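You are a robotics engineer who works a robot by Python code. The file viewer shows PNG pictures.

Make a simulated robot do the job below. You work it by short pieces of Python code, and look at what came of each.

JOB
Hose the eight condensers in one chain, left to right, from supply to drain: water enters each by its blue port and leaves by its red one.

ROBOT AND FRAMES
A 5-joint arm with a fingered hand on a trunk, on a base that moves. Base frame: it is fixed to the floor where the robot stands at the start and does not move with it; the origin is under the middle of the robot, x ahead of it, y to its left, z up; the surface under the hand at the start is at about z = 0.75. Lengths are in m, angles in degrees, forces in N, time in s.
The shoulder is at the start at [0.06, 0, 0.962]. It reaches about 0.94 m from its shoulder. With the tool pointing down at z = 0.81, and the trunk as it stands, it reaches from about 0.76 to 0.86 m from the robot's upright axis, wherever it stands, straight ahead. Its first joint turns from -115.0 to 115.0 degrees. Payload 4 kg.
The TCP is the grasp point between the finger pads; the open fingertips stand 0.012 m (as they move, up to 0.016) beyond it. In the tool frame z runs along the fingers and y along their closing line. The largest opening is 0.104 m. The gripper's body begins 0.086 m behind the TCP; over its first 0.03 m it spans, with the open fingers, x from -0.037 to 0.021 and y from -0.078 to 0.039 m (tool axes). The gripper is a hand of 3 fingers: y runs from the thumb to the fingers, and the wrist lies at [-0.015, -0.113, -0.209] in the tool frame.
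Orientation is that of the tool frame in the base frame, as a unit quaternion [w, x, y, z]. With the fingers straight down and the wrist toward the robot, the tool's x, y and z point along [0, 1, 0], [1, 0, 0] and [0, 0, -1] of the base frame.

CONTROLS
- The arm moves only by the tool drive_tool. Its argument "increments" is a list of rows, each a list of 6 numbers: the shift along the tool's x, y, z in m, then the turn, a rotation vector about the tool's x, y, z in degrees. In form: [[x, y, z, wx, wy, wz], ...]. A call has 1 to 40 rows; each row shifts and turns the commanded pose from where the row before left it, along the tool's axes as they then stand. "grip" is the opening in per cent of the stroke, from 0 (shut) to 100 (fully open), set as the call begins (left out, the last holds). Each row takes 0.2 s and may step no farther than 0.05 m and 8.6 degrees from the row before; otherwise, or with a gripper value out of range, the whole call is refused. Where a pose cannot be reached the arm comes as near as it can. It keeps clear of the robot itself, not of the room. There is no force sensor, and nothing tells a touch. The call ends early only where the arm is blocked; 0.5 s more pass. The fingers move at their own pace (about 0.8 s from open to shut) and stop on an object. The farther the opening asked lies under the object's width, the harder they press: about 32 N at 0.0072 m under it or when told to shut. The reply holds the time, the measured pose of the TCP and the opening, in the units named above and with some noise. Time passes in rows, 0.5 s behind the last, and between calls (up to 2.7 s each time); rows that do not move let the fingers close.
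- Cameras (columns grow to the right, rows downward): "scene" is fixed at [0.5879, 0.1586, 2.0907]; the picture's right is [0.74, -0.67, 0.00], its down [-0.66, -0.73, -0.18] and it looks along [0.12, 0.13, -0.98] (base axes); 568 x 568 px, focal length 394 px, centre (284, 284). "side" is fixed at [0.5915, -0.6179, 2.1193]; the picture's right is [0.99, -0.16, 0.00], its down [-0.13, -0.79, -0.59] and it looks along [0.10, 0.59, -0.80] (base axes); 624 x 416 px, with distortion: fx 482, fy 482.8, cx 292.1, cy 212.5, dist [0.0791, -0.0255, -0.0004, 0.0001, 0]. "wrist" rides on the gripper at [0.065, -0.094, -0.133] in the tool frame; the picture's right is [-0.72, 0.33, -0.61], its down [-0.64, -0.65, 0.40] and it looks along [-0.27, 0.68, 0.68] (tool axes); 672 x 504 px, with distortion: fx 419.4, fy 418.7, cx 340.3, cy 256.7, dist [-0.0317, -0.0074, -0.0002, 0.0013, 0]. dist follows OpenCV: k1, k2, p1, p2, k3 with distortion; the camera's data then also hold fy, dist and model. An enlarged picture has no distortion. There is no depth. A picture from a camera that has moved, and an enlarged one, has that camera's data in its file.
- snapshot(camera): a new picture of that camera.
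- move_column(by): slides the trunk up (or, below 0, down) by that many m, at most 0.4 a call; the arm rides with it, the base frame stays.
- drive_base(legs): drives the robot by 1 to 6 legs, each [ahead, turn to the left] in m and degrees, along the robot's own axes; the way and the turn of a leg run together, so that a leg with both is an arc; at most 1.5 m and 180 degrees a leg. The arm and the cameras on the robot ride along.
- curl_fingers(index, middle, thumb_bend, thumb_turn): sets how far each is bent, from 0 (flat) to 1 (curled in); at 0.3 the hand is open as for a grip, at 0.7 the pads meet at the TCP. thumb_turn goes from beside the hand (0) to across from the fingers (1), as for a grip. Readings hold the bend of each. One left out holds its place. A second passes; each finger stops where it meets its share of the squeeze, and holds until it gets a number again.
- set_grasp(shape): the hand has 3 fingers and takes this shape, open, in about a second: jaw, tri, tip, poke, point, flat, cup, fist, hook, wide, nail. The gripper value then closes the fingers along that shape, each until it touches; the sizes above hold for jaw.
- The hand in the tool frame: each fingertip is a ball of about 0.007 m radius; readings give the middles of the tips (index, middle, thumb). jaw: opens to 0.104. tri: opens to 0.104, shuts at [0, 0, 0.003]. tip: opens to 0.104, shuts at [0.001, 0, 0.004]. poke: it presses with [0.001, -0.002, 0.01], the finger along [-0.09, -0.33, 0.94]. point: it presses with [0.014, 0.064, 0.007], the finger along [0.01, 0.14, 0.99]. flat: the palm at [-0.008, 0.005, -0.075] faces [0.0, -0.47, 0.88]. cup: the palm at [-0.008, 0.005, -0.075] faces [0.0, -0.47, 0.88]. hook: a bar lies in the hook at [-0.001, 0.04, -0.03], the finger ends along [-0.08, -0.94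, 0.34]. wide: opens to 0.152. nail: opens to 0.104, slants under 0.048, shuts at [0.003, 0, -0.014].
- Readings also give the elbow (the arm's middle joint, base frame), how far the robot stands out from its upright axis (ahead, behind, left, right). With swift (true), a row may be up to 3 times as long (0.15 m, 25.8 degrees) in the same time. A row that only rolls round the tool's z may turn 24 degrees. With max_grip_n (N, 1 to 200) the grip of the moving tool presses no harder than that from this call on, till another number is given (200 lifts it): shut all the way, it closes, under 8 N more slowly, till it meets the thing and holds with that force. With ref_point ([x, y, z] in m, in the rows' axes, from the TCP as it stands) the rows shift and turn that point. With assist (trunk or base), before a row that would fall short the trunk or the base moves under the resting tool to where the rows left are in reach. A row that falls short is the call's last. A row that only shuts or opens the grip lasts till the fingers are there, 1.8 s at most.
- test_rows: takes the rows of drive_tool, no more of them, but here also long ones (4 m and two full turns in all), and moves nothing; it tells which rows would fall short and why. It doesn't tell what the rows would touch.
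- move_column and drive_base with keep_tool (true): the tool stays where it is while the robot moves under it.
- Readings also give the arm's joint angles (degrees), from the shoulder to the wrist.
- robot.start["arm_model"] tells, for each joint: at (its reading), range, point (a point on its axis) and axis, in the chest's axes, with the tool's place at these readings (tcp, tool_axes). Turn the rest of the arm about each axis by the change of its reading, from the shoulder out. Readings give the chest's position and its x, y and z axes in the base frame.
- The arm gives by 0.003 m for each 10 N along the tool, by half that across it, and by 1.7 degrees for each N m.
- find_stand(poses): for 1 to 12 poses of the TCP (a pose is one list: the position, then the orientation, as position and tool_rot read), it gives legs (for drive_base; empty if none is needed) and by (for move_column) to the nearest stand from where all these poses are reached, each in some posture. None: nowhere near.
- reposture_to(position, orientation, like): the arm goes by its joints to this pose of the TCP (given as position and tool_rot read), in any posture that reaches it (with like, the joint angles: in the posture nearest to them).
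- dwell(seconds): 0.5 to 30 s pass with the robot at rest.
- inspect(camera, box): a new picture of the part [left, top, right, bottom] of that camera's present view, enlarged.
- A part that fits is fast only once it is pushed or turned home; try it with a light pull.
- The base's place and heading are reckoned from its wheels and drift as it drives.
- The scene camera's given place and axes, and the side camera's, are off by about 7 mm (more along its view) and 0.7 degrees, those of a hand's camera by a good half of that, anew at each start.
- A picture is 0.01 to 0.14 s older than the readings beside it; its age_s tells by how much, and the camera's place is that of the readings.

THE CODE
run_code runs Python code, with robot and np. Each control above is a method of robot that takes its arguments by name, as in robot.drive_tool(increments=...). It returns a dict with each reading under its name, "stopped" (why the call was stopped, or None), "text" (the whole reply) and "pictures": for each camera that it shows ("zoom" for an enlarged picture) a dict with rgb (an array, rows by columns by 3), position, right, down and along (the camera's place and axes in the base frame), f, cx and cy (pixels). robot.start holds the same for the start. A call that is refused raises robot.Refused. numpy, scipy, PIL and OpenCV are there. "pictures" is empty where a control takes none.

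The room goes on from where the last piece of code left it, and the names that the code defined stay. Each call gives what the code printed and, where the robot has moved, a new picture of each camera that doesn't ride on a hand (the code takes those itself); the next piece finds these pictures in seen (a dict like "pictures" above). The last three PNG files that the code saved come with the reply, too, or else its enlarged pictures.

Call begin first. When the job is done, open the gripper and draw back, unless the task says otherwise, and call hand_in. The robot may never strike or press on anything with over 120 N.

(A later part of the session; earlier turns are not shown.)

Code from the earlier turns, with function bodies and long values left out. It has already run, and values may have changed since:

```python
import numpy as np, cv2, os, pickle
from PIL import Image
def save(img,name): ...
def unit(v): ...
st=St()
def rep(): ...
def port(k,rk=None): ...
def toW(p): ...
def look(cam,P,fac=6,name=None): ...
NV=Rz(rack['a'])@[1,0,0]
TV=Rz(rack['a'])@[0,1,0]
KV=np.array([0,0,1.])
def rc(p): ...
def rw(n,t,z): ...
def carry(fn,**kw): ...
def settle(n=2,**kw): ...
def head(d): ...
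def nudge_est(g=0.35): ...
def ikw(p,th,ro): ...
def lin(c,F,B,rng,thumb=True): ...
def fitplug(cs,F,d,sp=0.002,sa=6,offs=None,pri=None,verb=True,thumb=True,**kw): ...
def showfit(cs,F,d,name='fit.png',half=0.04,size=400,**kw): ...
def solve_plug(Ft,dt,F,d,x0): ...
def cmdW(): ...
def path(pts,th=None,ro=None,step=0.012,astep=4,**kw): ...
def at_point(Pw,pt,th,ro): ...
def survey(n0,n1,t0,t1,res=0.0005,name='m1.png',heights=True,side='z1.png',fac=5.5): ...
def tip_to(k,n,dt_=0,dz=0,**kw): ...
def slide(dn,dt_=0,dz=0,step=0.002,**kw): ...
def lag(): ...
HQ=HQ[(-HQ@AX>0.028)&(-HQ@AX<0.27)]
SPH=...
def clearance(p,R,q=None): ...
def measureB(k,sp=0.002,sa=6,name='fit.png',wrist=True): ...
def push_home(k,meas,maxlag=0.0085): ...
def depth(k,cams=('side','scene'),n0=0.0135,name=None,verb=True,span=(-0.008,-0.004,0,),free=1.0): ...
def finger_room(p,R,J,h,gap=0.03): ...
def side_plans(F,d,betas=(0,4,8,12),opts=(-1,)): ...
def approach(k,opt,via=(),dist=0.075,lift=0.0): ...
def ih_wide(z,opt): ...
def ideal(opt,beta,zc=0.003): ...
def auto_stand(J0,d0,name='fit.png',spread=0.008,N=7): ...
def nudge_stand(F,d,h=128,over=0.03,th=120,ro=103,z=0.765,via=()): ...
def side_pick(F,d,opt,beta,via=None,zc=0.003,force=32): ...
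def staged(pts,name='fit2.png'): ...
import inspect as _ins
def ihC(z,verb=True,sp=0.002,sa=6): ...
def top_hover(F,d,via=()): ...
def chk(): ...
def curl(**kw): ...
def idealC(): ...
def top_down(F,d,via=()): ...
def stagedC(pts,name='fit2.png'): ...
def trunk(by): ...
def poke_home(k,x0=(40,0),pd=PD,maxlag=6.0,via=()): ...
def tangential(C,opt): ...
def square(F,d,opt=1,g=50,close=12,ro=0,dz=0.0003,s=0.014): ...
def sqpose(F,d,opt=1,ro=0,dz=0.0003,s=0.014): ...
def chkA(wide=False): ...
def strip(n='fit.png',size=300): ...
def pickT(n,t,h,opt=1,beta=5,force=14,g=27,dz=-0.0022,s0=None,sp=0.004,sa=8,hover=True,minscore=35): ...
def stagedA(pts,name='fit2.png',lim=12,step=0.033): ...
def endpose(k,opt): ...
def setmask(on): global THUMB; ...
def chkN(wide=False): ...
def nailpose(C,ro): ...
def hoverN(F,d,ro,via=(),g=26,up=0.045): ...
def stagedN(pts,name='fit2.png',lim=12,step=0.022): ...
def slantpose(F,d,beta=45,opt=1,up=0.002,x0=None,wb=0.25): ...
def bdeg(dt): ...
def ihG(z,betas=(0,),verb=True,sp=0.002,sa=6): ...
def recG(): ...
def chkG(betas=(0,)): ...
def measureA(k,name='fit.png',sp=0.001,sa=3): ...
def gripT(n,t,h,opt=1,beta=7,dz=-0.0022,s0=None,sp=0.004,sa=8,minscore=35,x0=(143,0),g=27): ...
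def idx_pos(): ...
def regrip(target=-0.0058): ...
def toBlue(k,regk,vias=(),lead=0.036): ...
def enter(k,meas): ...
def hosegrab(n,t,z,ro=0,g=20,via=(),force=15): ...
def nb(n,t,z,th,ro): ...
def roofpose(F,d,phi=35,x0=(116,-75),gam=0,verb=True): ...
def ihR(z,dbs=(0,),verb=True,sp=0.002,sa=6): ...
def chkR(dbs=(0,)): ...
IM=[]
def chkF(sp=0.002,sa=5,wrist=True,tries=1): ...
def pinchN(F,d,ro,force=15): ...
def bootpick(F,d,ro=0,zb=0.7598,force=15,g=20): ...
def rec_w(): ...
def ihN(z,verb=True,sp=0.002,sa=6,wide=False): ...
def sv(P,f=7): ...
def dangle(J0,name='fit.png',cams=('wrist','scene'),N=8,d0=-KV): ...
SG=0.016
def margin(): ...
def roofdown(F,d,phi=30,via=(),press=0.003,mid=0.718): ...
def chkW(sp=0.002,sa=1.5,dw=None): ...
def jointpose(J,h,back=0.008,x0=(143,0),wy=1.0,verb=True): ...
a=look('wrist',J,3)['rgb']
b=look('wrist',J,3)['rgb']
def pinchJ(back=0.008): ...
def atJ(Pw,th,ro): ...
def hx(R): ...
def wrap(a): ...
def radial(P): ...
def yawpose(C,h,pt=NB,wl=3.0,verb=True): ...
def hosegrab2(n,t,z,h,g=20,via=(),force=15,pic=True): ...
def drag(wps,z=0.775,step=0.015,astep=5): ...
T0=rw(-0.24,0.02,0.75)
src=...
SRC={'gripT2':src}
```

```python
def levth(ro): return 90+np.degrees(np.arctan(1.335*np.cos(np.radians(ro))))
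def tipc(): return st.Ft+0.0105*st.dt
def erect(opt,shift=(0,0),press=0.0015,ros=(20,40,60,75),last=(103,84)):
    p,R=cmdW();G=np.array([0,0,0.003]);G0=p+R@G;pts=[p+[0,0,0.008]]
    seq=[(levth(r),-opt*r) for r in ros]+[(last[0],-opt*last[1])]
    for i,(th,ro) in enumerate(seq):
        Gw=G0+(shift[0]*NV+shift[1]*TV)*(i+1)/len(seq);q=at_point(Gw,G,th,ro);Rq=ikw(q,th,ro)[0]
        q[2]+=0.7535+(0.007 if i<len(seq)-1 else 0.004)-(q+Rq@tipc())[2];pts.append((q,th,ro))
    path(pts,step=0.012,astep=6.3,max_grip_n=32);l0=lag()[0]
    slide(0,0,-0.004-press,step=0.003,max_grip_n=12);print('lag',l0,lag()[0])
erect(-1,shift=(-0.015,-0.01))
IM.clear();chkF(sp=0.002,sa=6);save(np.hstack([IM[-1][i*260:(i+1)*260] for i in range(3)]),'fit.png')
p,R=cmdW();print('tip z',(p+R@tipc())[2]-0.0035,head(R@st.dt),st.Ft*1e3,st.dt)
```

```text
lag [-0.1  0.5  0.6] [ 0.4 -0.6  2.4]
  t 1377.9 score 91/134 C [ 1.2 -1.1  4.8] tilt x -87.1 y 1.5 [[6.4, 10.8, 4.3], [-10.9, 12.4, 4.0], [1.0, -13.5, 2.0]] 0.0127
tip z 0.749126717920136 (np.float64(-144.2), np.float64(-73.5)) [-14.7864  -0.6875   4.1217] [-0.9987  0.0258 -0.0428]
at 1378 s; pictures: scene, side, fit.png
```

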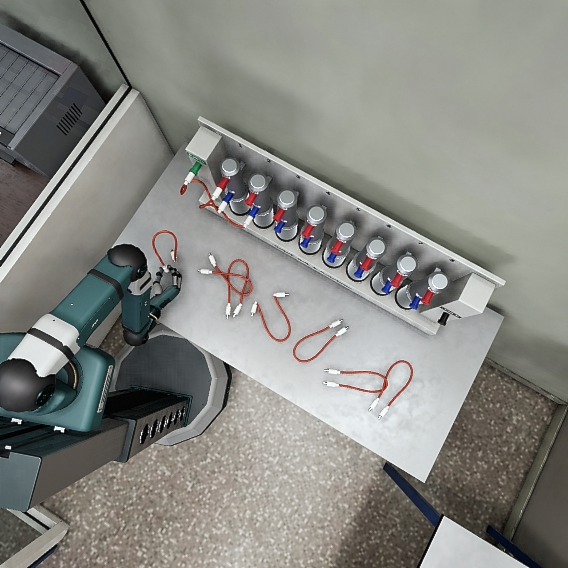

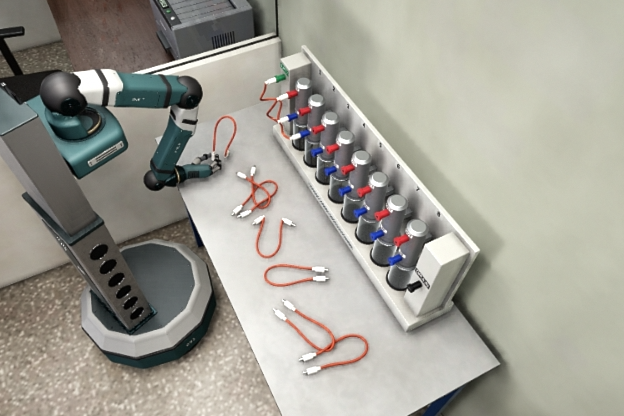

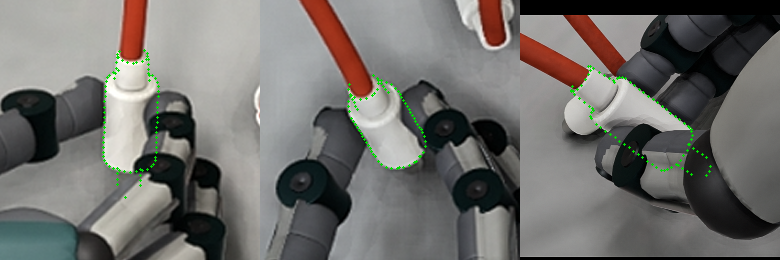

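```python
def pivposes(Tc,L,opt,seq,lean=12,G=np.array([0,0,0.003])):
    out=[]
    for th,ro,*r in seq:
        R=ikw(at_point(Tc+L*KV,G,th,ro),th,ro)[0];dn=-R[2];pv=np.degrees(np.arctan2(dn[2],opt*dn[0]));ph=np.radians(min(pv+(r[0] if r else lean),88))
        d=np.array([opt*np.cos(ph),0,np.sin(ph)]);out.append((at_point(Tc,G+L*d,th,ro),th,ro))
    return out,d
p,R=cmdW();G=np.array([0,0,0.003]);Tc=p+R@tipc();L=(tipc()-G)@st.dt;print(rc(Tc),L)
Tc[2]-=0.0005
pts,dd_=pivposes(Tc,L,-1,[(103,84,-8),(103,84,0),(104,82,10),(levth(70),70),(levth(60),60)])
path(pts,step=0.004,astep=4,max_grip_n=8);print(lag())
st.dt=dd_;st.Ft=G+(L-0.0105)*dd_
IM.clear();chkF(sp=0.002,sa=12,tries=3);save(cv2.resize(np.hstack([IM[-1][i*260:(i+1)*260] for i in range(3)]),None,fx=1.5,fy=1.5),'fit.png')
p,R=cmdW();print('tip',rc(p+R@tipc()),head(R@st.dt),st.Ft*1e3,st.dt,dd_);print(margin())
```

```text
[-0.2646  0.0136  0.7526] 0.025202122347807342
(array([-0.2, -0.5,  1.3]), array([ 0.1, -0. ,  0.2]))
  t 1381.2 score 30/17 C [-0.5  0.1  0.1] tilt x -33.5 y -8.4 [[5.8, 8.8, 3.8], [-11.1, 10.5, 3.7], [-0.7, -10.7, 0.9]] 0.0128
tip [-0.2688  0.0145  0.7528] (np.float64(84.2), np.float64(-75.2)) [-9.324  -2.231  13.2214] [-0.5513 -0.1464  0.8214] [-0.5603  0.      0.8283]
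inside 3.9 mm, to index 11.2 middle 13.4 thumb 10.6, middle ahead 7.0, pinch behind face 15.7
at 1382 s; pictures: scene, side, fit.png
```

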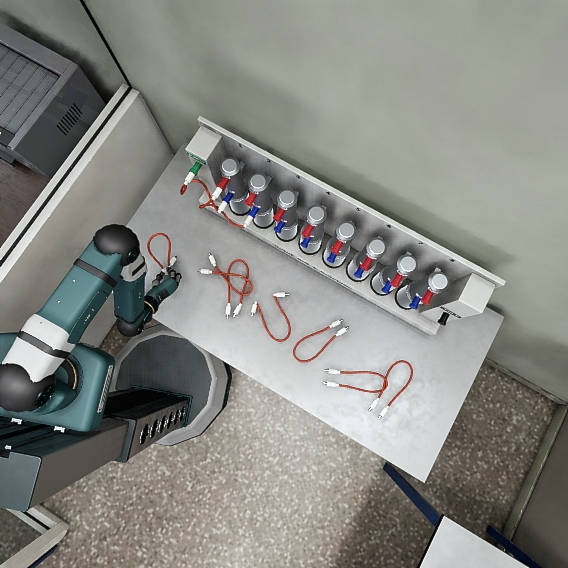

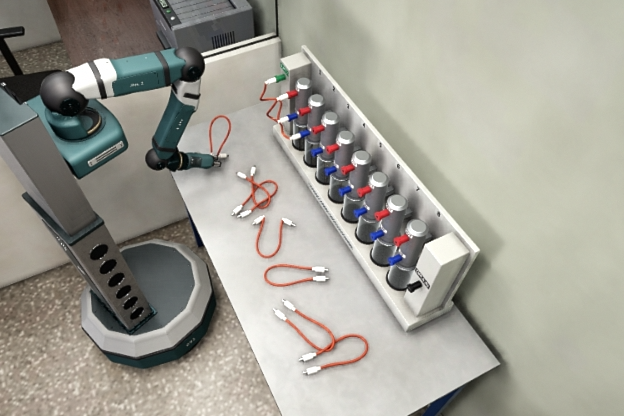

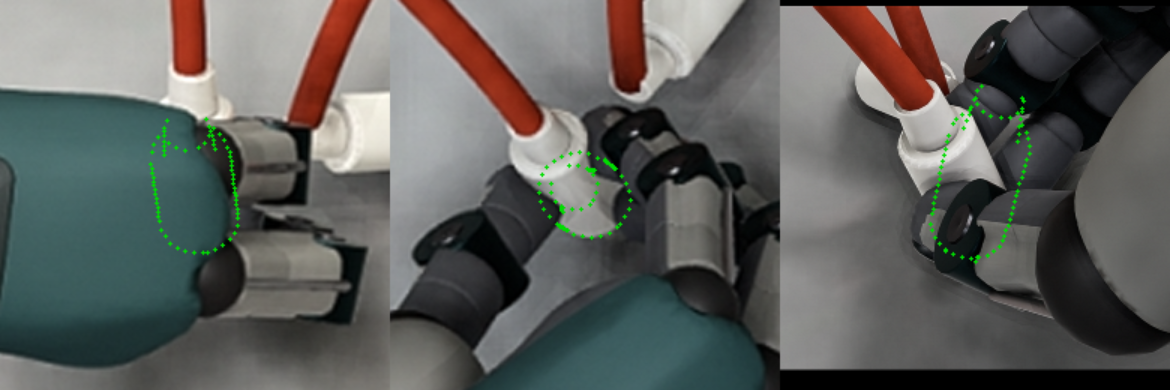

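```python
def fitphi(opt,phis,L=0.0147):
    z=recG();z['wmin']=75;p,R=z['tool'];G=np.array([0,-0.0005,0.003]);fx=[look(c,p+R@G,7) for c in ('side','scene')];best=None
    for ph in phis:
        d=np.array([opt*np.cos(np.radians(ph)),0,np.sin(np.radians(ph))])
        F1,d1=fitplug(fx+[z],p+R@(G+L*d),R@d,0.002,7,offs=[0,0,0.0012],verb=False,thumb=True)
        if best is None or st.score>best[0]: best=(st.score,F1,d1)
    st.sw,F,d=best;st.Ft,st.dt=R.T@(F-p),R.T@d;st.F,st.d=F,d
    save(np.hstack([showfit([c],F,d,None,size=380) for c in fx+[z]]),'fit.png')
    print('score %.0f phi %.1f ytilt %.1f'%(st.sw,np.degrees(np.arctan2(st.dt[2],opt*st.dt[0])),np.degrees(np.arcsin(st.dt[1]))),'C',((st.Ft-SG*st.dt)*1e3).round(1),'tip',rc(F+0.0105*d),head(d));print(margin())
fitphi(-1,[10,22,35])
```

```text
score 94 phi 29.8 ytilt 0.2 C [ 4.1 -1.4  4.1] tip [-0.2711  0.0081  0.7542] (np.float64(-131.4), np.float64(-75.9))
inside -2.3 mm, to index 10.2 middle 14.2 thumb 10.6, middle ahead 12.5, pinch behind face 15.5
at 1382 s; pictures: fit.png
```

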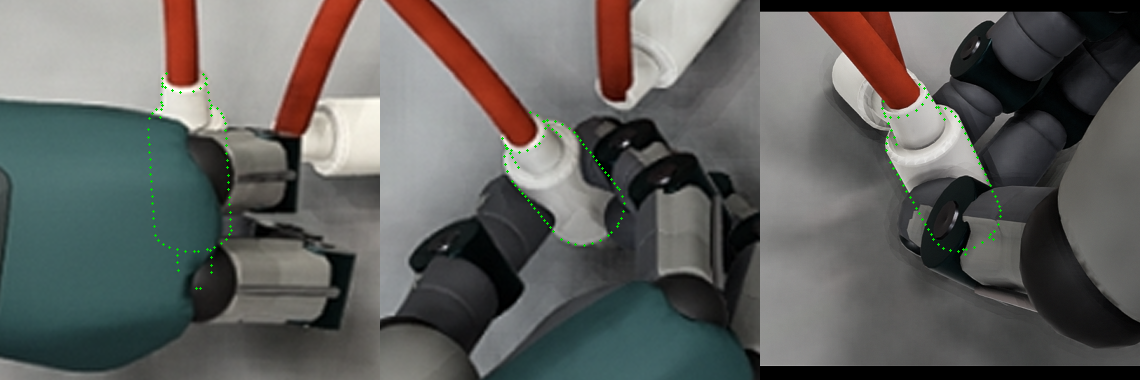

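```python
Tc=st.F+0.0105*st.d;Tc[2]=0.7545;tt=tipc()
pts=[(at_point(Tc,tt,th,ro),th,ro) for th,ro in [(levth(70),70),(103,84)]]
path(pts,step=0.005,astep=5);slide(0,0,-0.0013);p,R=cmdW();print(head(R@st.dt),lag())
fitphi(-1,[30]);a=np.array(Image.open('fit.png'))
settle(2,grip=15.5);print(st.gap,(st.tips*1e3).round(1).tolist())
fitphi(-1,[30,40]);b=np.array(Image.open('fit.png'));save(np.vstack([a,b]),'fit.png')
```

```text
Traceback (most recent call last):
  File "code198", line 3, in <module>
    path(pts,step=0.005,astep=5);slide(0,0,-0.0013);p,R=cmdW();print(head(R@st.dt),lag())
    ~~~~^^^^^^^^^^^^^^^^^^^^^^^^
  File "code34", line 13, in path
    out+=plan(p0,t0,r0,toO(p),t1,r1,step,astep);p0,t0,r0=toO(p),t1,r1
         ~~~~^^^^^^^^^^^^^^^^^^^^^^^^^^^^^^^^^^
  File "code6", line 29, in plan
    if not ok: raise ValueError(f'unreachable {pi} {q}')
               ^^^^^^^^^^^^^^^^^^^^^^^^^^^^^^^^^^^^^^^^^
ValueError: unreachable [0.4837 0.6356 0.7768] [  18.7922  106.9109    0.      111.8056    0.     -115.7165   84.    ]
at 1382 s; pictures: none, as the robot has not moved
```

```python
pts=[(at_point(Tc,tt,th,ro),th,ro) for th,ro in [(levth(70),70),(106.5,82)]]
path(pts,step=0.005,astep=5);slide(0,0,-0.0013);p,R=cmdW();print(head(R@st.dt),lag())
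fitphi(-1,[30]);a=np.array(Image.open('fit.png'))
settle(2,grip=15.5);print(st.gap,(st.tips*1e3).round(1).tolist())
fitphi(-1,[30,40]);b=np.array(Image.open('fit.png'));save(np.vstack([a,b]),'fit.png')
```

```text
(np.float64(55.2), np.float64(-77.6)) (array([0.1, 0.6, 1.4]), array([0. , 0.1, 0. ]))
score 137 phi 38.7 ytilt -1.9 C [ 4.2 -1.1  3.7] tip [-0.2686  0.0113  0.7556] (np.float64(54.0), np.float64(-68.4))
inside -2.0 mm, to index 9.9 middle 15.2 thumb 10.2, middle ahead 10.9, pinch behind face 15.8
0.0145 [[5.8, 10.3, 4.3], [-10.6, 11.3, 2.6], [0.3, -13.6, 1.0]]
score 10 phi 29.5 ytilt 3.0 C [ 2.5 -0.3  4.6] tip [-0.2702  0.0067  0.7524] (np.float64(42.5), np.float64(-78.4))
inside -1.1 mm, to index 10.8 middle 13.7 thumb 13.9, middle ahead 12.5, pinch behind face 17.5
at 1386 s; pictures: scene, side, fit.png
```

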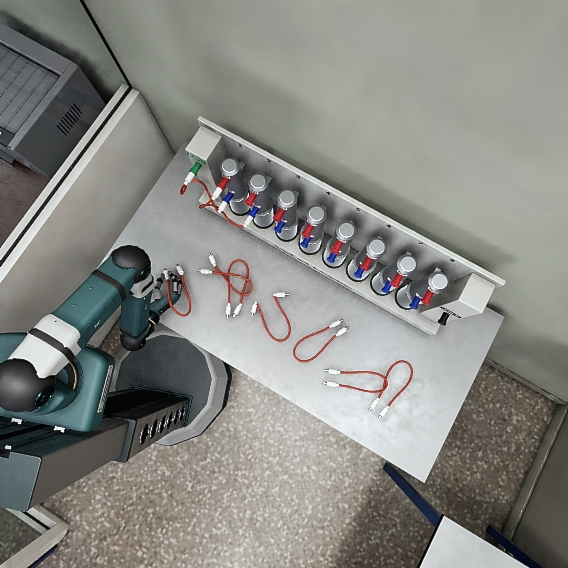

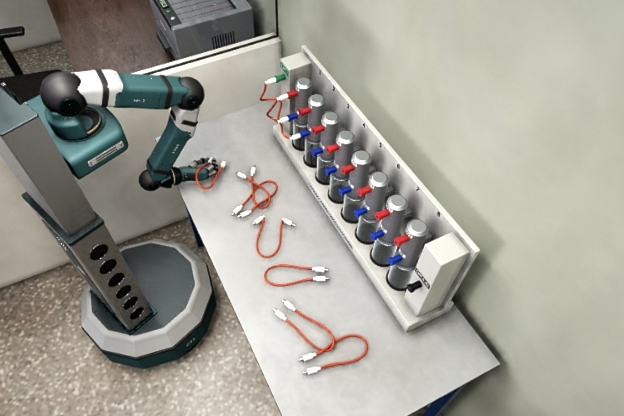

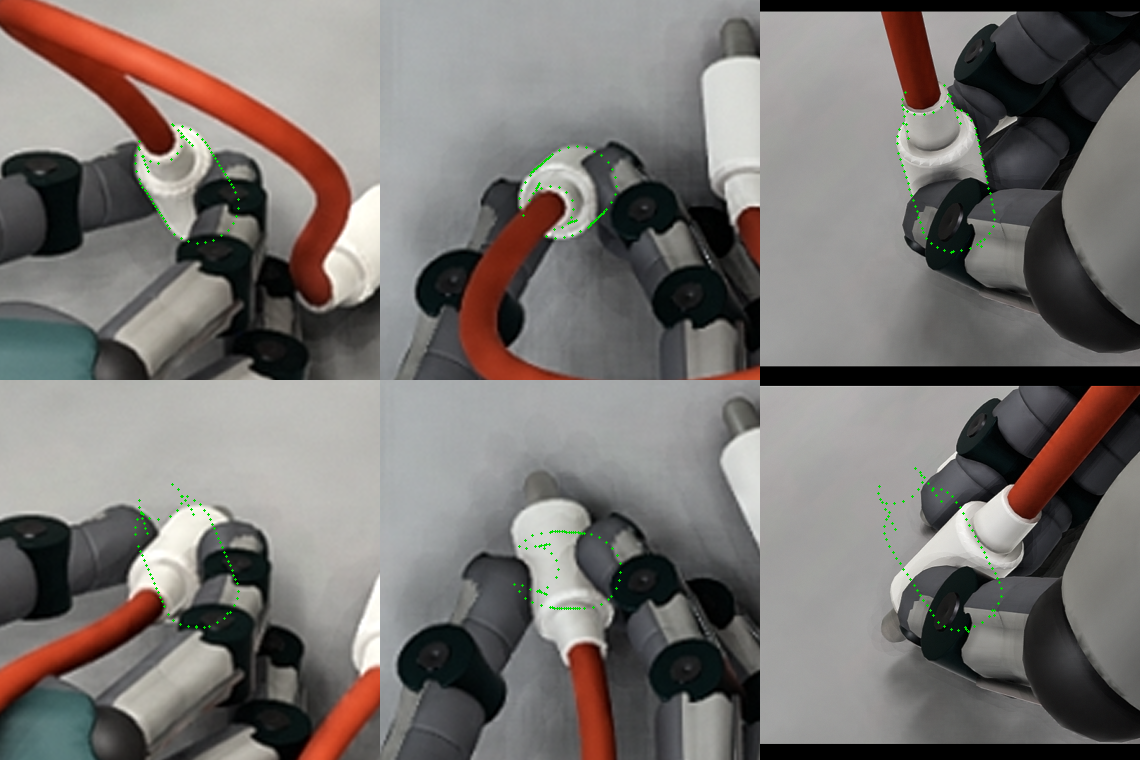

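```python
fitphi(-1,[85,100,115],L=0.018)
```

```text
score 148 phi 79.9 ytilt -11.9 C [-0.4 -0.6  3.8] tip [-0.2618  0.0217  0.7641] (np.float64(54.4), np.float64(-26.4))
inside 3.4 mm, to index 12.2 middle 15.6 thumb 13.3, middle ahead -0.4, pinch behind face 17.4
at 1386 s; pictures: fit.png
```

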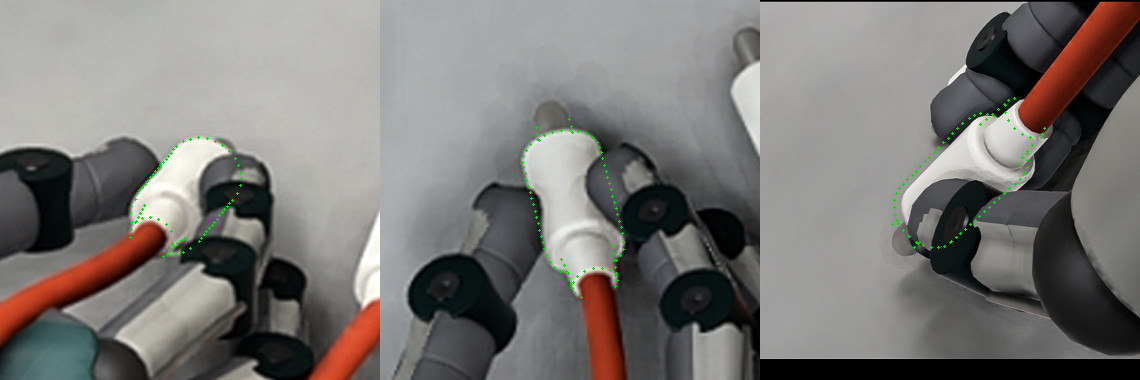

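```python
settle(1,max_grip_n=20)
curl(index=0.675,middle=0.695,thumb_bend=0.74)
fitphi(-1,[80,90],L=0.017);print(st.Ft*1e3,st.dt)
save(look('side',toW(st.cp),3.5)['rgb'],'z1.png')
```

```text
curl {'index': 0.675, 'middle': 0.695, 'thumb_bend': 0.74} [0.64, 0.66, 0.7, 1.0] [[7.3, 11.7, 5.2], [-9.7, 9.9, 5.8], [3.0, -7.6, 4.2]] gap 0.0053 None
score 118 phi 85.8 ytilt -9.8 C [1.4 1.7 6.9] tip [-0.256   0.0221  0.7669] (np.float64(51.0), np.float64(-21.0))
inside 3.5 mm, to index 11.1 middle 13.7 thumb 9.7, middle ahead 0.8, pinch behind face 18.5
[ 0.2042 -1.0596 22.636 ] [-0.073  -0.1698  0.9828]
at 1388 s; pictures: scene, side, fit.png, z1.png
```

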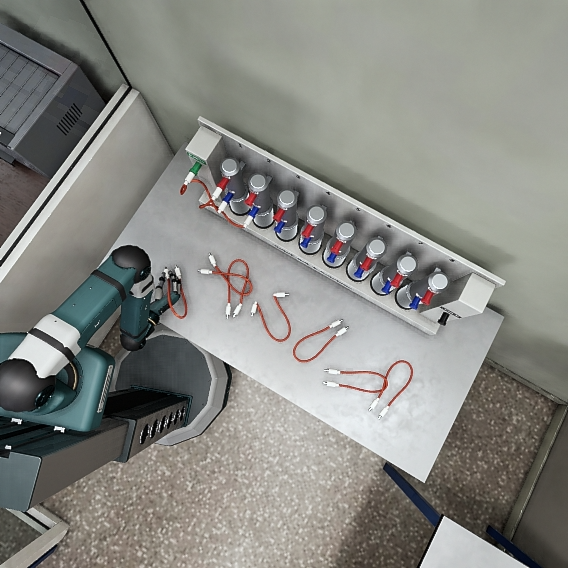

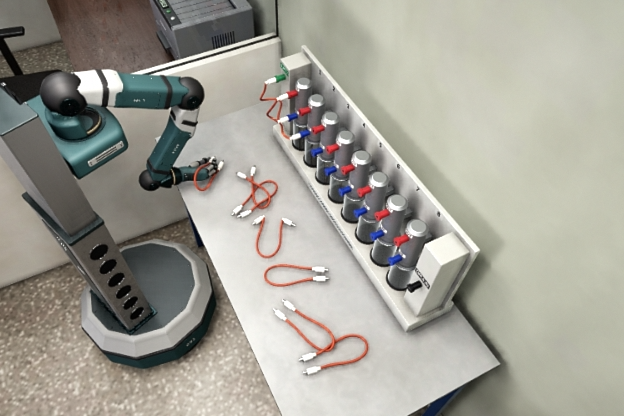

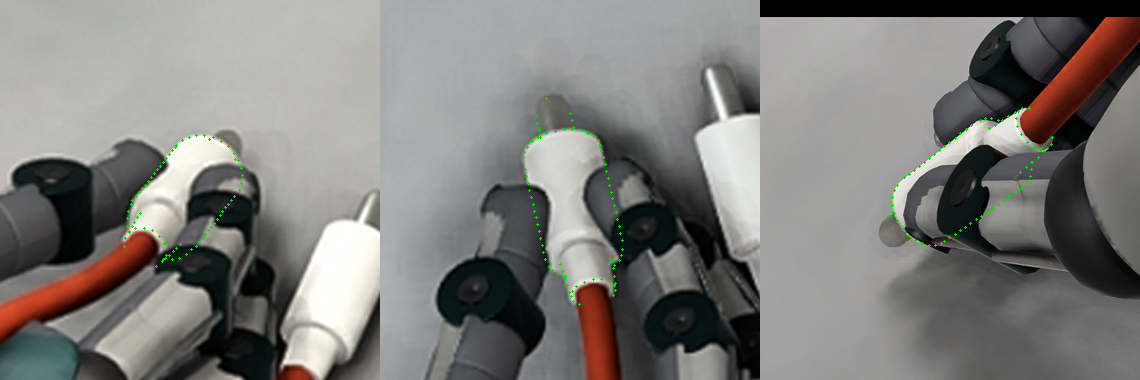

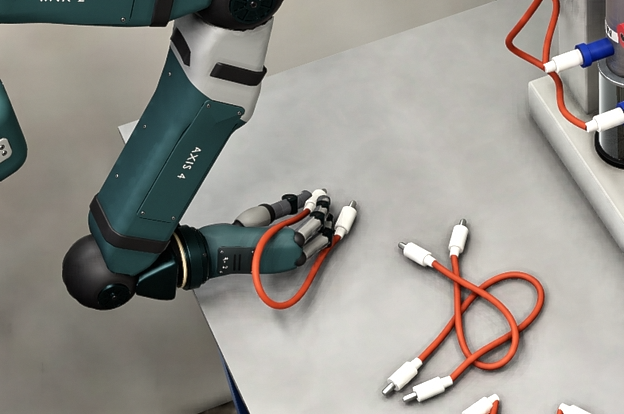

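```python
for lead in (0.06,0.018,-0.001):
    p_,th_,ro_,q_,ok=solve_plug(st.Ft,st.dt,port('b3')-lead*NV,NV,(132,160));print(round(th_),round(ro_),q_.round(),ok,clearance(p_,ikw(p_,th_,ro_)[0],q_))
setmask(False)
p0=toW(st.cp)
path([(p0+[0,0,0.03],112,95),(p0+[0,0,0.07]+0.02*NV,125,130),(p0+[0,0,0.11]+0.03*NV,135,155)],step=0.015,astep=6)
IM.clear();chkF();print(margin());save(cv2.resize(np.hstack([IM[-1][i*260:(i+1)*260] for i in range(3)]),None,fx=1.4,fy=1.4),'fit.png')
save(look('side',toW(st.cp),3)['rgb'],'z1.png')
```

```text
132 154 [ 43.  54.   0. 116.   0. -38. 154.] True (0.0842, 'hand[-8, -30, -14]', 'b2')
133 156 [ 41.  55.   0. 109.   0. -31. 156.] True (0.0532, 'hand[-8, -30, -14]', 'b3')
133 157 [ 41.  56.   0. 105.   0. -28. 157.] True (0.0372, 'hand[-8, -30, -14]', 'b3')
  t 1391.1 score 82/129 C [-0.5  1.6  7.4] tilt x -3.6 y -9.7 [[6.0, 12.0, 5.4], [-9.3, 9.4, 6.3], [3.0, -7.6, 4.2]] 0.0051
inside 4.8 mm, to index 11.8 middle 11.7 thumb 10.1, middle ahead 1.1, pinch behind face 19.0
at 1392 s; pictures: scene, side, fit.png, z1.png
```

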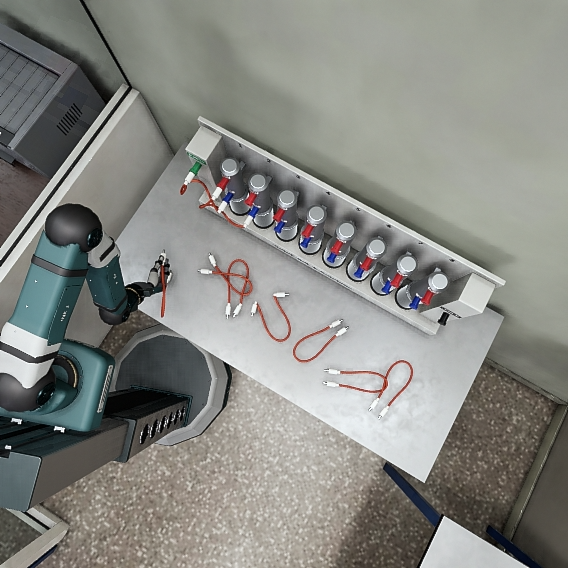

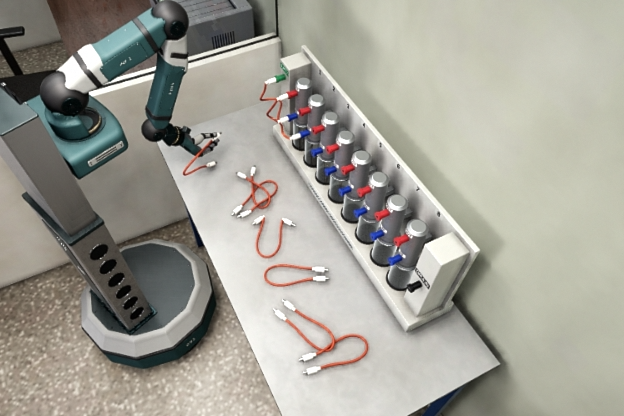

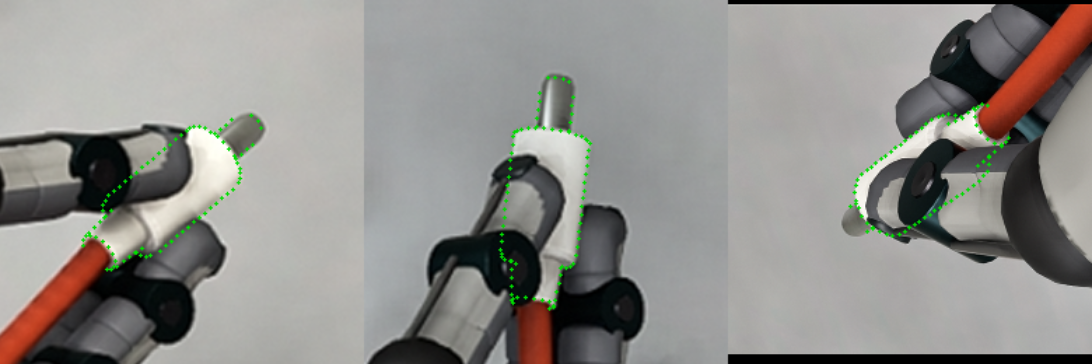

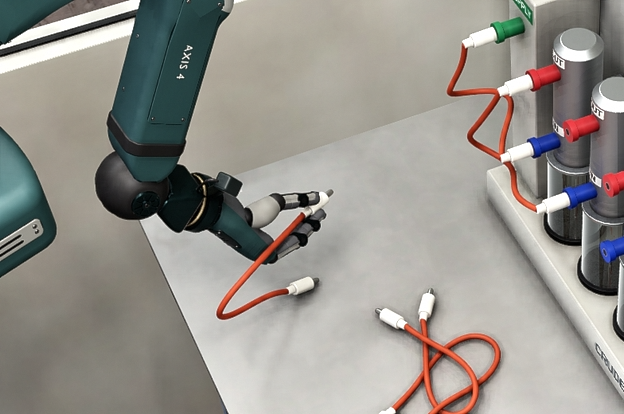

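```python
print(rc(toW(st.cp)))
IM.clear()
path([(rw(-0.19,-0.01,1.0),133,156)],step=0.02);chkF();print(margin())
path([(rw(-0.18,-0.02,1.12),133,156)],step=0.02);chkF();print(margin())
save(np.hstack(IM),'fit.png')
save(look('side',toW(st.cp)-[0,0,0.15],2.3)['rgb'],'z1.png')
```

```text
[-0.2475 -0.0007  0.8863]
Traceback (most recent call last):
  File "code203", line 3, in <module>
    path([(rw(-0.19,-0.01,1.0),133,156)],step=0.02);chkF();print(margin())
    ~~~~^^^^^^^^^^^^^^^^^^^^^^^^^^^^^^^^^^^^^^^^^^^
  File "code34", line 13, in path
    out+=plan(p0,t0,r0,toO(p),t1,r1,step,astep);p0,t0,r0=toO(p),t1,r1
         ~~~~^^^^^^^^^^^^^^^^^^^^^^^^^^^^^^^^^^
  File "code6", line 29, in plan
    if not ok: raise ValueError(f'unreachable {pi} {q}')
               ^^^^^^^^^^^^^^^^^^^^^^^^^^^^^^^^^^^^^^^^^
ValueError: unreachable [0.563  0.6525 0.9837] [ 15.284   43.7084   0.     146.2866   0.     -56.7094 155.8571]
at 1392 s; pictures: none, as the robot has not moved
```

```python
IM.clear()
path([(rw(-0.2,-0.01,0.90),135,156)],step=0.02)
carry(robot.move_column,by=0.11);chkF();print(margin())
carry(robot.move_column,by=0.11);chkF();print(margin());rep()
save(np.hstack(IM),'fit.png')
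save(look('side',toW(st.cp)-[0,0,0.15],2.3)['rgb'],'z1.png')
```

```text
t 1394.6 score 76/125 C [0.4 0.4 4.5] tilt x -4.1 y -8.9 [[6.0, 12.0, 5.4], [-9.3, 9.4, 6.3], [3.0, -7.6, 4.2]] 0.0051
inside 3.7 mm, to index 12.8 middle 13.3 thumb 8.4, middle ahead 1.4, pinch behind face 16.2
  t 1397.3 score 72/122 C [0.3 1.  5.2] tilt x -4.6 y -8.4 [[6.0, 12.0, 5.4], [-9.3, 9.4, 6.3], [3.0, -7.6, 4.2]] 0.0051
inside 3.9 mm, to index 12.2 middle 12.8 thumb 9.1, middle ahead 1.5, pinch behind face 16.9
t 1397.3 p [0.5613 0.6518 1.1203] err mm [-2.1 -0.2  1.4] fk [-1.2  0.4  2.3] ang [0.  0.2 0.1] q [ 15.3  60.1 138.  -63.1 156.2] gap 0.0051
at 1398 s; pictures: scene, side, fit.png, z1.png
```

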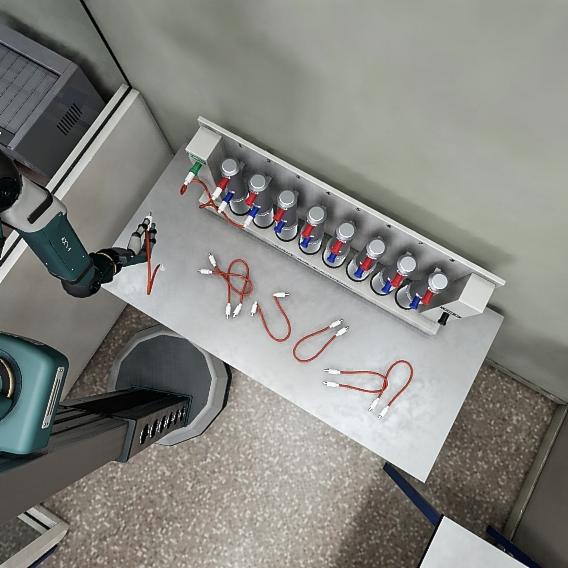

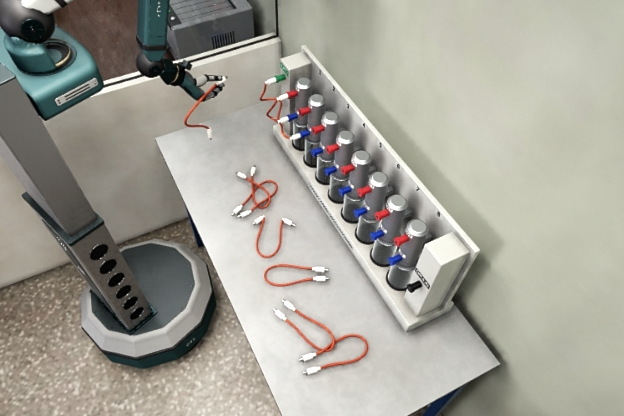

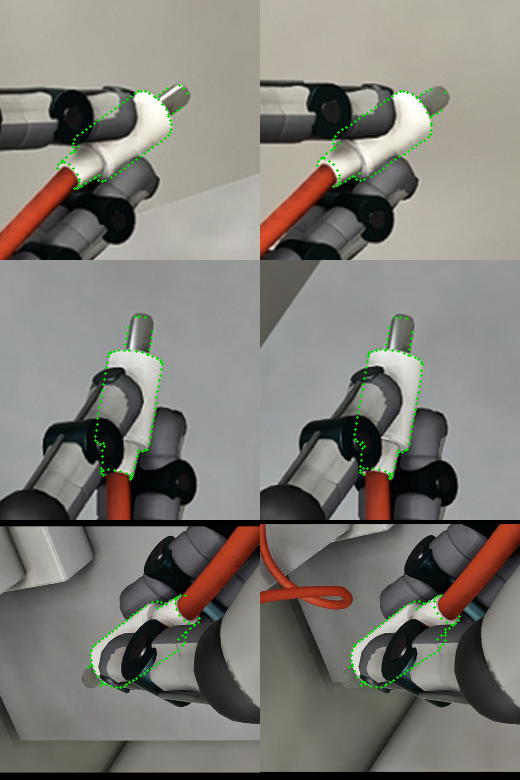

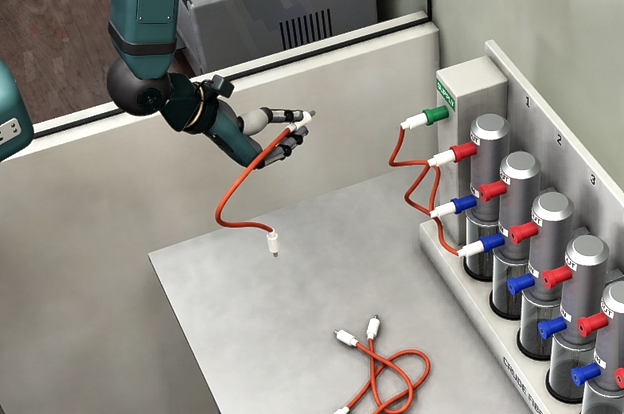

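```python
p_,th_,ro_,q_,ok=solve_plug(st.Ft,st.dt,port('b3')-(0.014+0.03)*NV,NV,(132,160));print(round(th_),round(ro_),q_.round(),ok)
path([(p_+[0,0,0.17]-0.03*NV,th_,ro_)],step=0.02);settle(3)
path([p_+[0,0,0.08]-0.005*NV,p_],step=0.015);settle(1);nudge_est(0.4)
measureB('b3',name='fit.png')
save(look('side',toW(st.cp)-[0,0,0.1],3)['rgb'],'z1.png')
```

```text
131 154 [ 42.  91.   0.  84.   0. -44. 154.] True
t 1406.4 score 88/128 tip (n,t,z) [-32.7  -2.    7.7] rear (t,z) [-1.   1.9] dir [-1.2  6.4] | hand C [ 2.6 -2.   4.7] beta 75.9 psi -14.0 gap 0.0051
at 1406 s; pictures: scene, side, fit.png, z1.png
```

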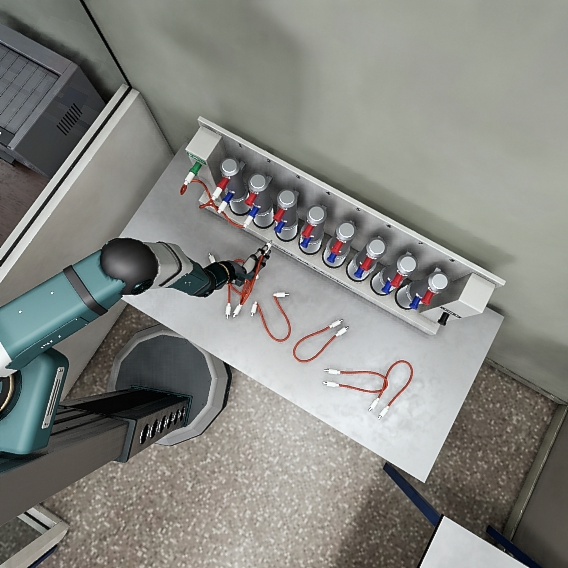

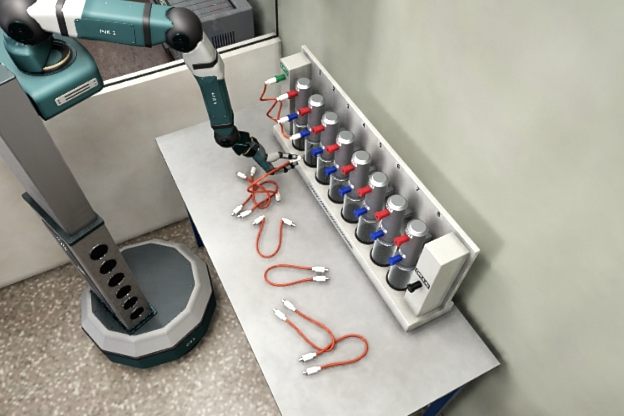

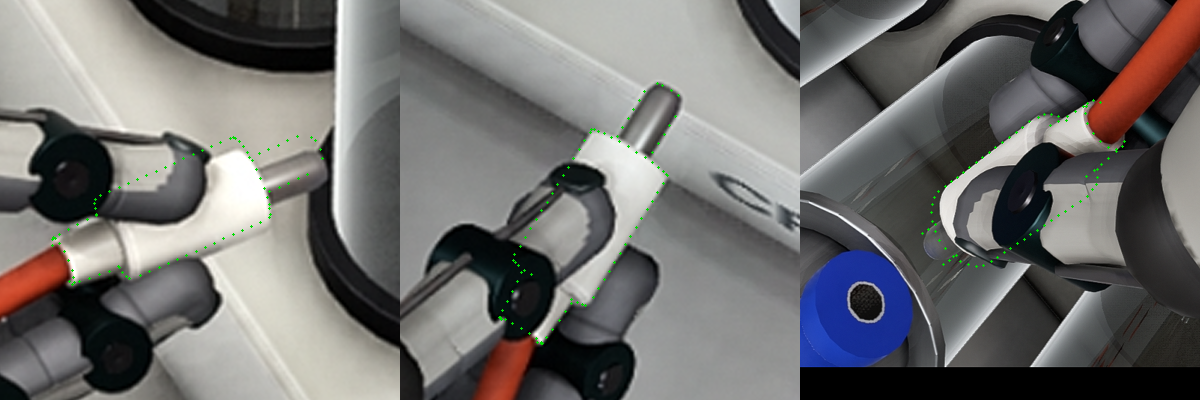

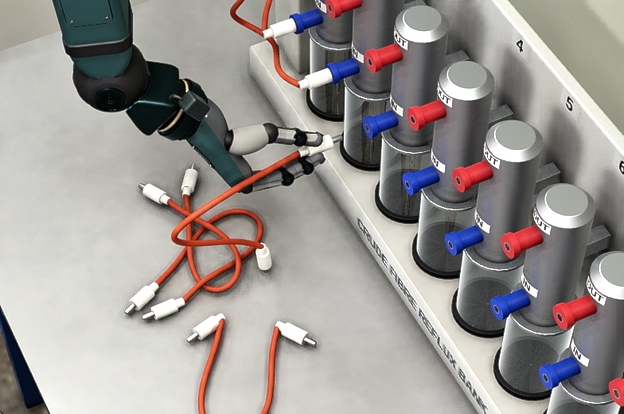

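```python
st.dt=unit(np.array([-0.08,-0.146,0.986]));st.Ft=np.array([0.0003,0.001,0.0052])+0.016*st.dt;st.Ftm=st.Ft.copy()
tip_to('b3',-0.012,step=0.008)
Ft0,dt0=st.Ft.copy(),st.dt.copy()
measureB('b3',sp=0.0015,sa=2.5,name='fit.png')
save(look('wrist',port('b3')-0.01*NV,3)['rgb'],'w.png')
```

```text
t 1407.5 score 65/109 tip (n,t,z) [-11.9  -2.2   7. ] rear (t,z) [-1.2  1.2] dir [-1.1  6.5] | hand C [ 2.9 -2.2  6.1] beta 75.7 psi -14.2 gap 0.0051
at 1408 s; pictures: scene, side, fit.png, w.png
```

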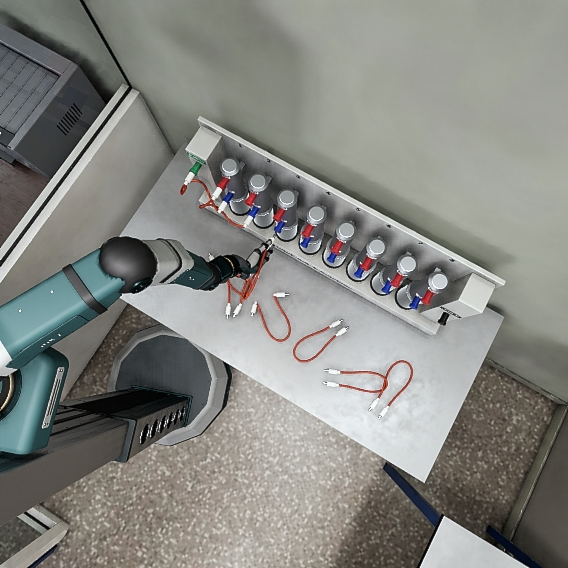

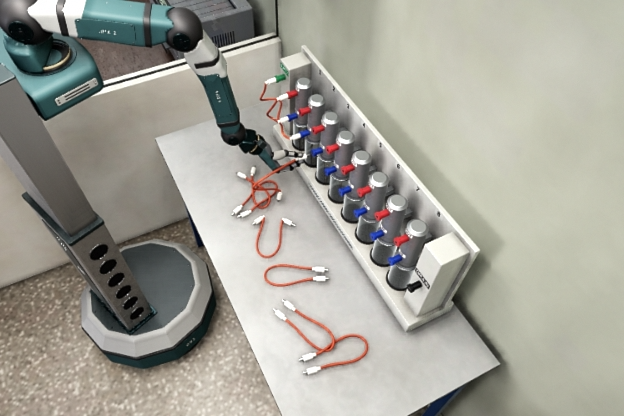

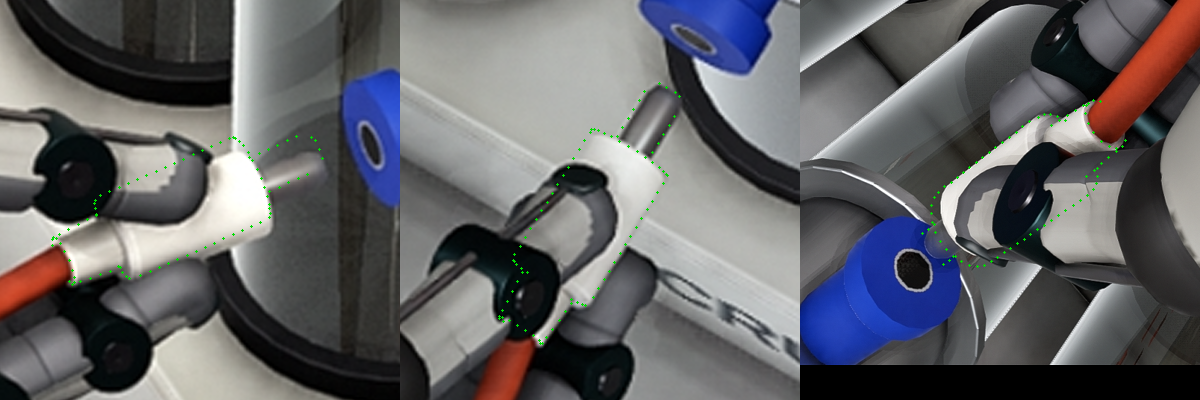

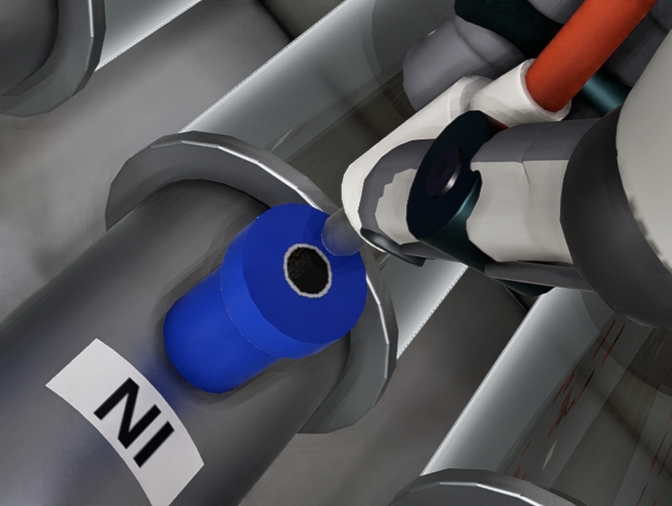

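```python
def fingcaps():
    p,R=cmdW();out=[]
    for tp,sg in zip(st.tips,(1,1,-1)):
        a=tp;b=tp+0.024*np.array([0,0.5*sg,-0.87]);c_=b+0.025*np.array([0,0.45*sg,-0.89])
        out+=[(p+R@(a+(b-a)*u),0.0082+0.0012*u) for u in np.linspace(0,1,7)]+[(p+R@(b+(c_-b)*u),0.0095) for u in np.linspace(0.2,1,5)]
    return np.array([o[0] for o in out]),np.array([o[1] for o in out])
def occluded(W,cam):
    if not st.occ: return np.zeros(len(W),bool)
    Cc,r=fingcaps();V=cam-W;V/=np.linalg.norm(V,axis=1)[:,None];D=Cc[None]-W[:,None];s=np.maximum((D*V[:,None]).sum(2),0)
    return (np.linalg.norm(D-s[...,None]*V[:,None],axis=2)<r).any(1)
st.occ=True
src=_ins.getsource(lin);SRC['lin0']=src
src=src.replace("    C0=-0.012*B[:,0]+F;J=[]","    s*=~occluded(W,c['position'])[:,None]\n    if st.occ: s*=np.where(K==2,1.8,1)[:,None]\n    C0=-0.012*B[:,0]+F;J=[]");SRC['lin']=src;exec(src)
src=_ins.getsource(showfit);SRC['showfit0']=src
src=src.replace("X=model_edges(B.T@(c['position']-F))[0]","X=model_edges(B.T@(c['position']-F))[0];X=X[~occluded(F+X@B.T,c['position'])]");SRC['showfit']=src;exec(src)
st.Ft,st.dt=Ft0.copy(),dt0.copy()
measureB('b3',sp=0.0018,sa=3,name='fit.png')
```

```text
t 1407.5 score 78/129 tip (n,t,z) [-11.4  -1.5   0.6] rear (t,z) [-1.2  0.8] dir [-0.3 -0.3] | hand C [1.6 0.5 6.7] beta 80.8 psi -8.0 gap 0.0051
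at 1408 s; pictures: fit.png
```

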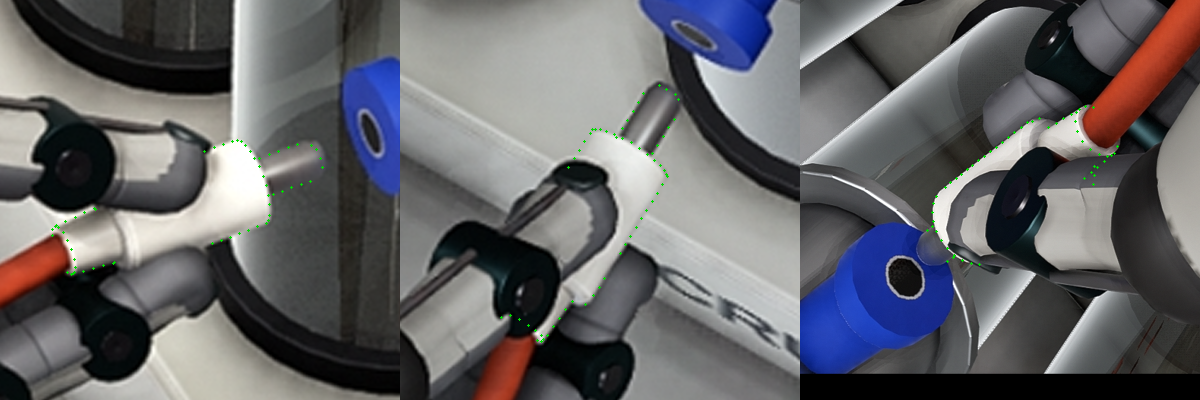

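```python
k='b3'
tip_to(k,-0.004,step=0.004);measureB(k,sp=0.001,sa=2,name=None)
ok=push_home(k,lambda k:measureB(k,sp=0.0012,sa=2.5,name=None));print(ok)
depth(k,span=(0,),name='fit.png')
```

```text
t 1408.5 score 80/131 tip (n,t,z) [-4.5  0.1 -0.7] rear (t,z) [ 0.3 -1.2] dir [-0.2  0.5] | hand C [1.2 1.5 6.3] beta 80.6 psi -8.5 gap 0.0051
t 1410.8 score 79/120 tip (n,t,z) [ 4.5  0.2 -0.2] rear (t,z) [ 1.3 -1. ] dir [-1.2  0.9] | hand C [0.5 1.7 5.3] beta 81.1 psi -8.4 gap 0.0051
   lag [-1.9 -1.6  1.5] [-0.   0.2  0.2]
  depth b3 score 75 tip (n,t,z) [ 8.1 -0.1 -0. ] rear (t,z) [0.7 0.4] dir [-0.9 -0.5] lag [-4.  0.  1.] [-0.3  0.2  0.4]
  depth b3 score 68 tip (n,t,z) [ 8.9 -0.1 -0.2] rear (t,z) [1.9 0. ] dir [-2.3 -0.3] lag [-6.2 -0.2  0.4] [-0.3  0.1  0.3]
  depth b3 score 71 tip (n,t,z) [ 9.7  0.1 -0.1] rear (t,z) [-0.3  0.4] dir [ 0.5 -0.6] lag [-7.1 -0.1  0.8] [-0.4  0.3  0.4]
  depth b3 score 61 tip (n,t,z) [10.  -0.   0.2] rear (t,z) [-0.3 -1.1] dir [0.3 1.4] lag [-6.9  0.8  1.7] [-0.3  0.5  0.4]
  depth b3 score 64 tip (n,t,z) [10.   0.1  0.4] rear (t,z) [-0.6 -1.7] dir [0.8 2.3] lag [-6.   0.7  1.9] [-0.3  0.3  0.4]
  depth b3 score 73 tip (n,t,z) [10.1  0.3  0.4] rear (t,z) [-0.7 -1.4] dir [1.1 2. ] lag [-6.9  0.9  1.5] [-0.3  0.3  0.5]
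  depth b3 score 78 tip (n,t,z) [10.   0.1  1.3] rear (t,z) [-0.5 -1.6] dir [0.8 3.2] lag [-7.3  1.8  1.1] [0.1 0.3 0.2]
  depth b3 score 79 tip (n,t,z) [10.   0.2  1.2] rear (t,z) [-0.4 -1.7] dir [0.7 3.2] lag [-10.4   1.2   1.8] [0.  0.3 0.2]
stiff
False
  depth b3 score 73 tip (n,t,z) [10.1  0.2  1.1] rear (t,z) [-0.5 -1.6] dir [0.7 3.1] lag [-10.4   1.2   1.8] [0.  0.3 0.2]
at 1417 s; pictures: scene, side, fit.png
```

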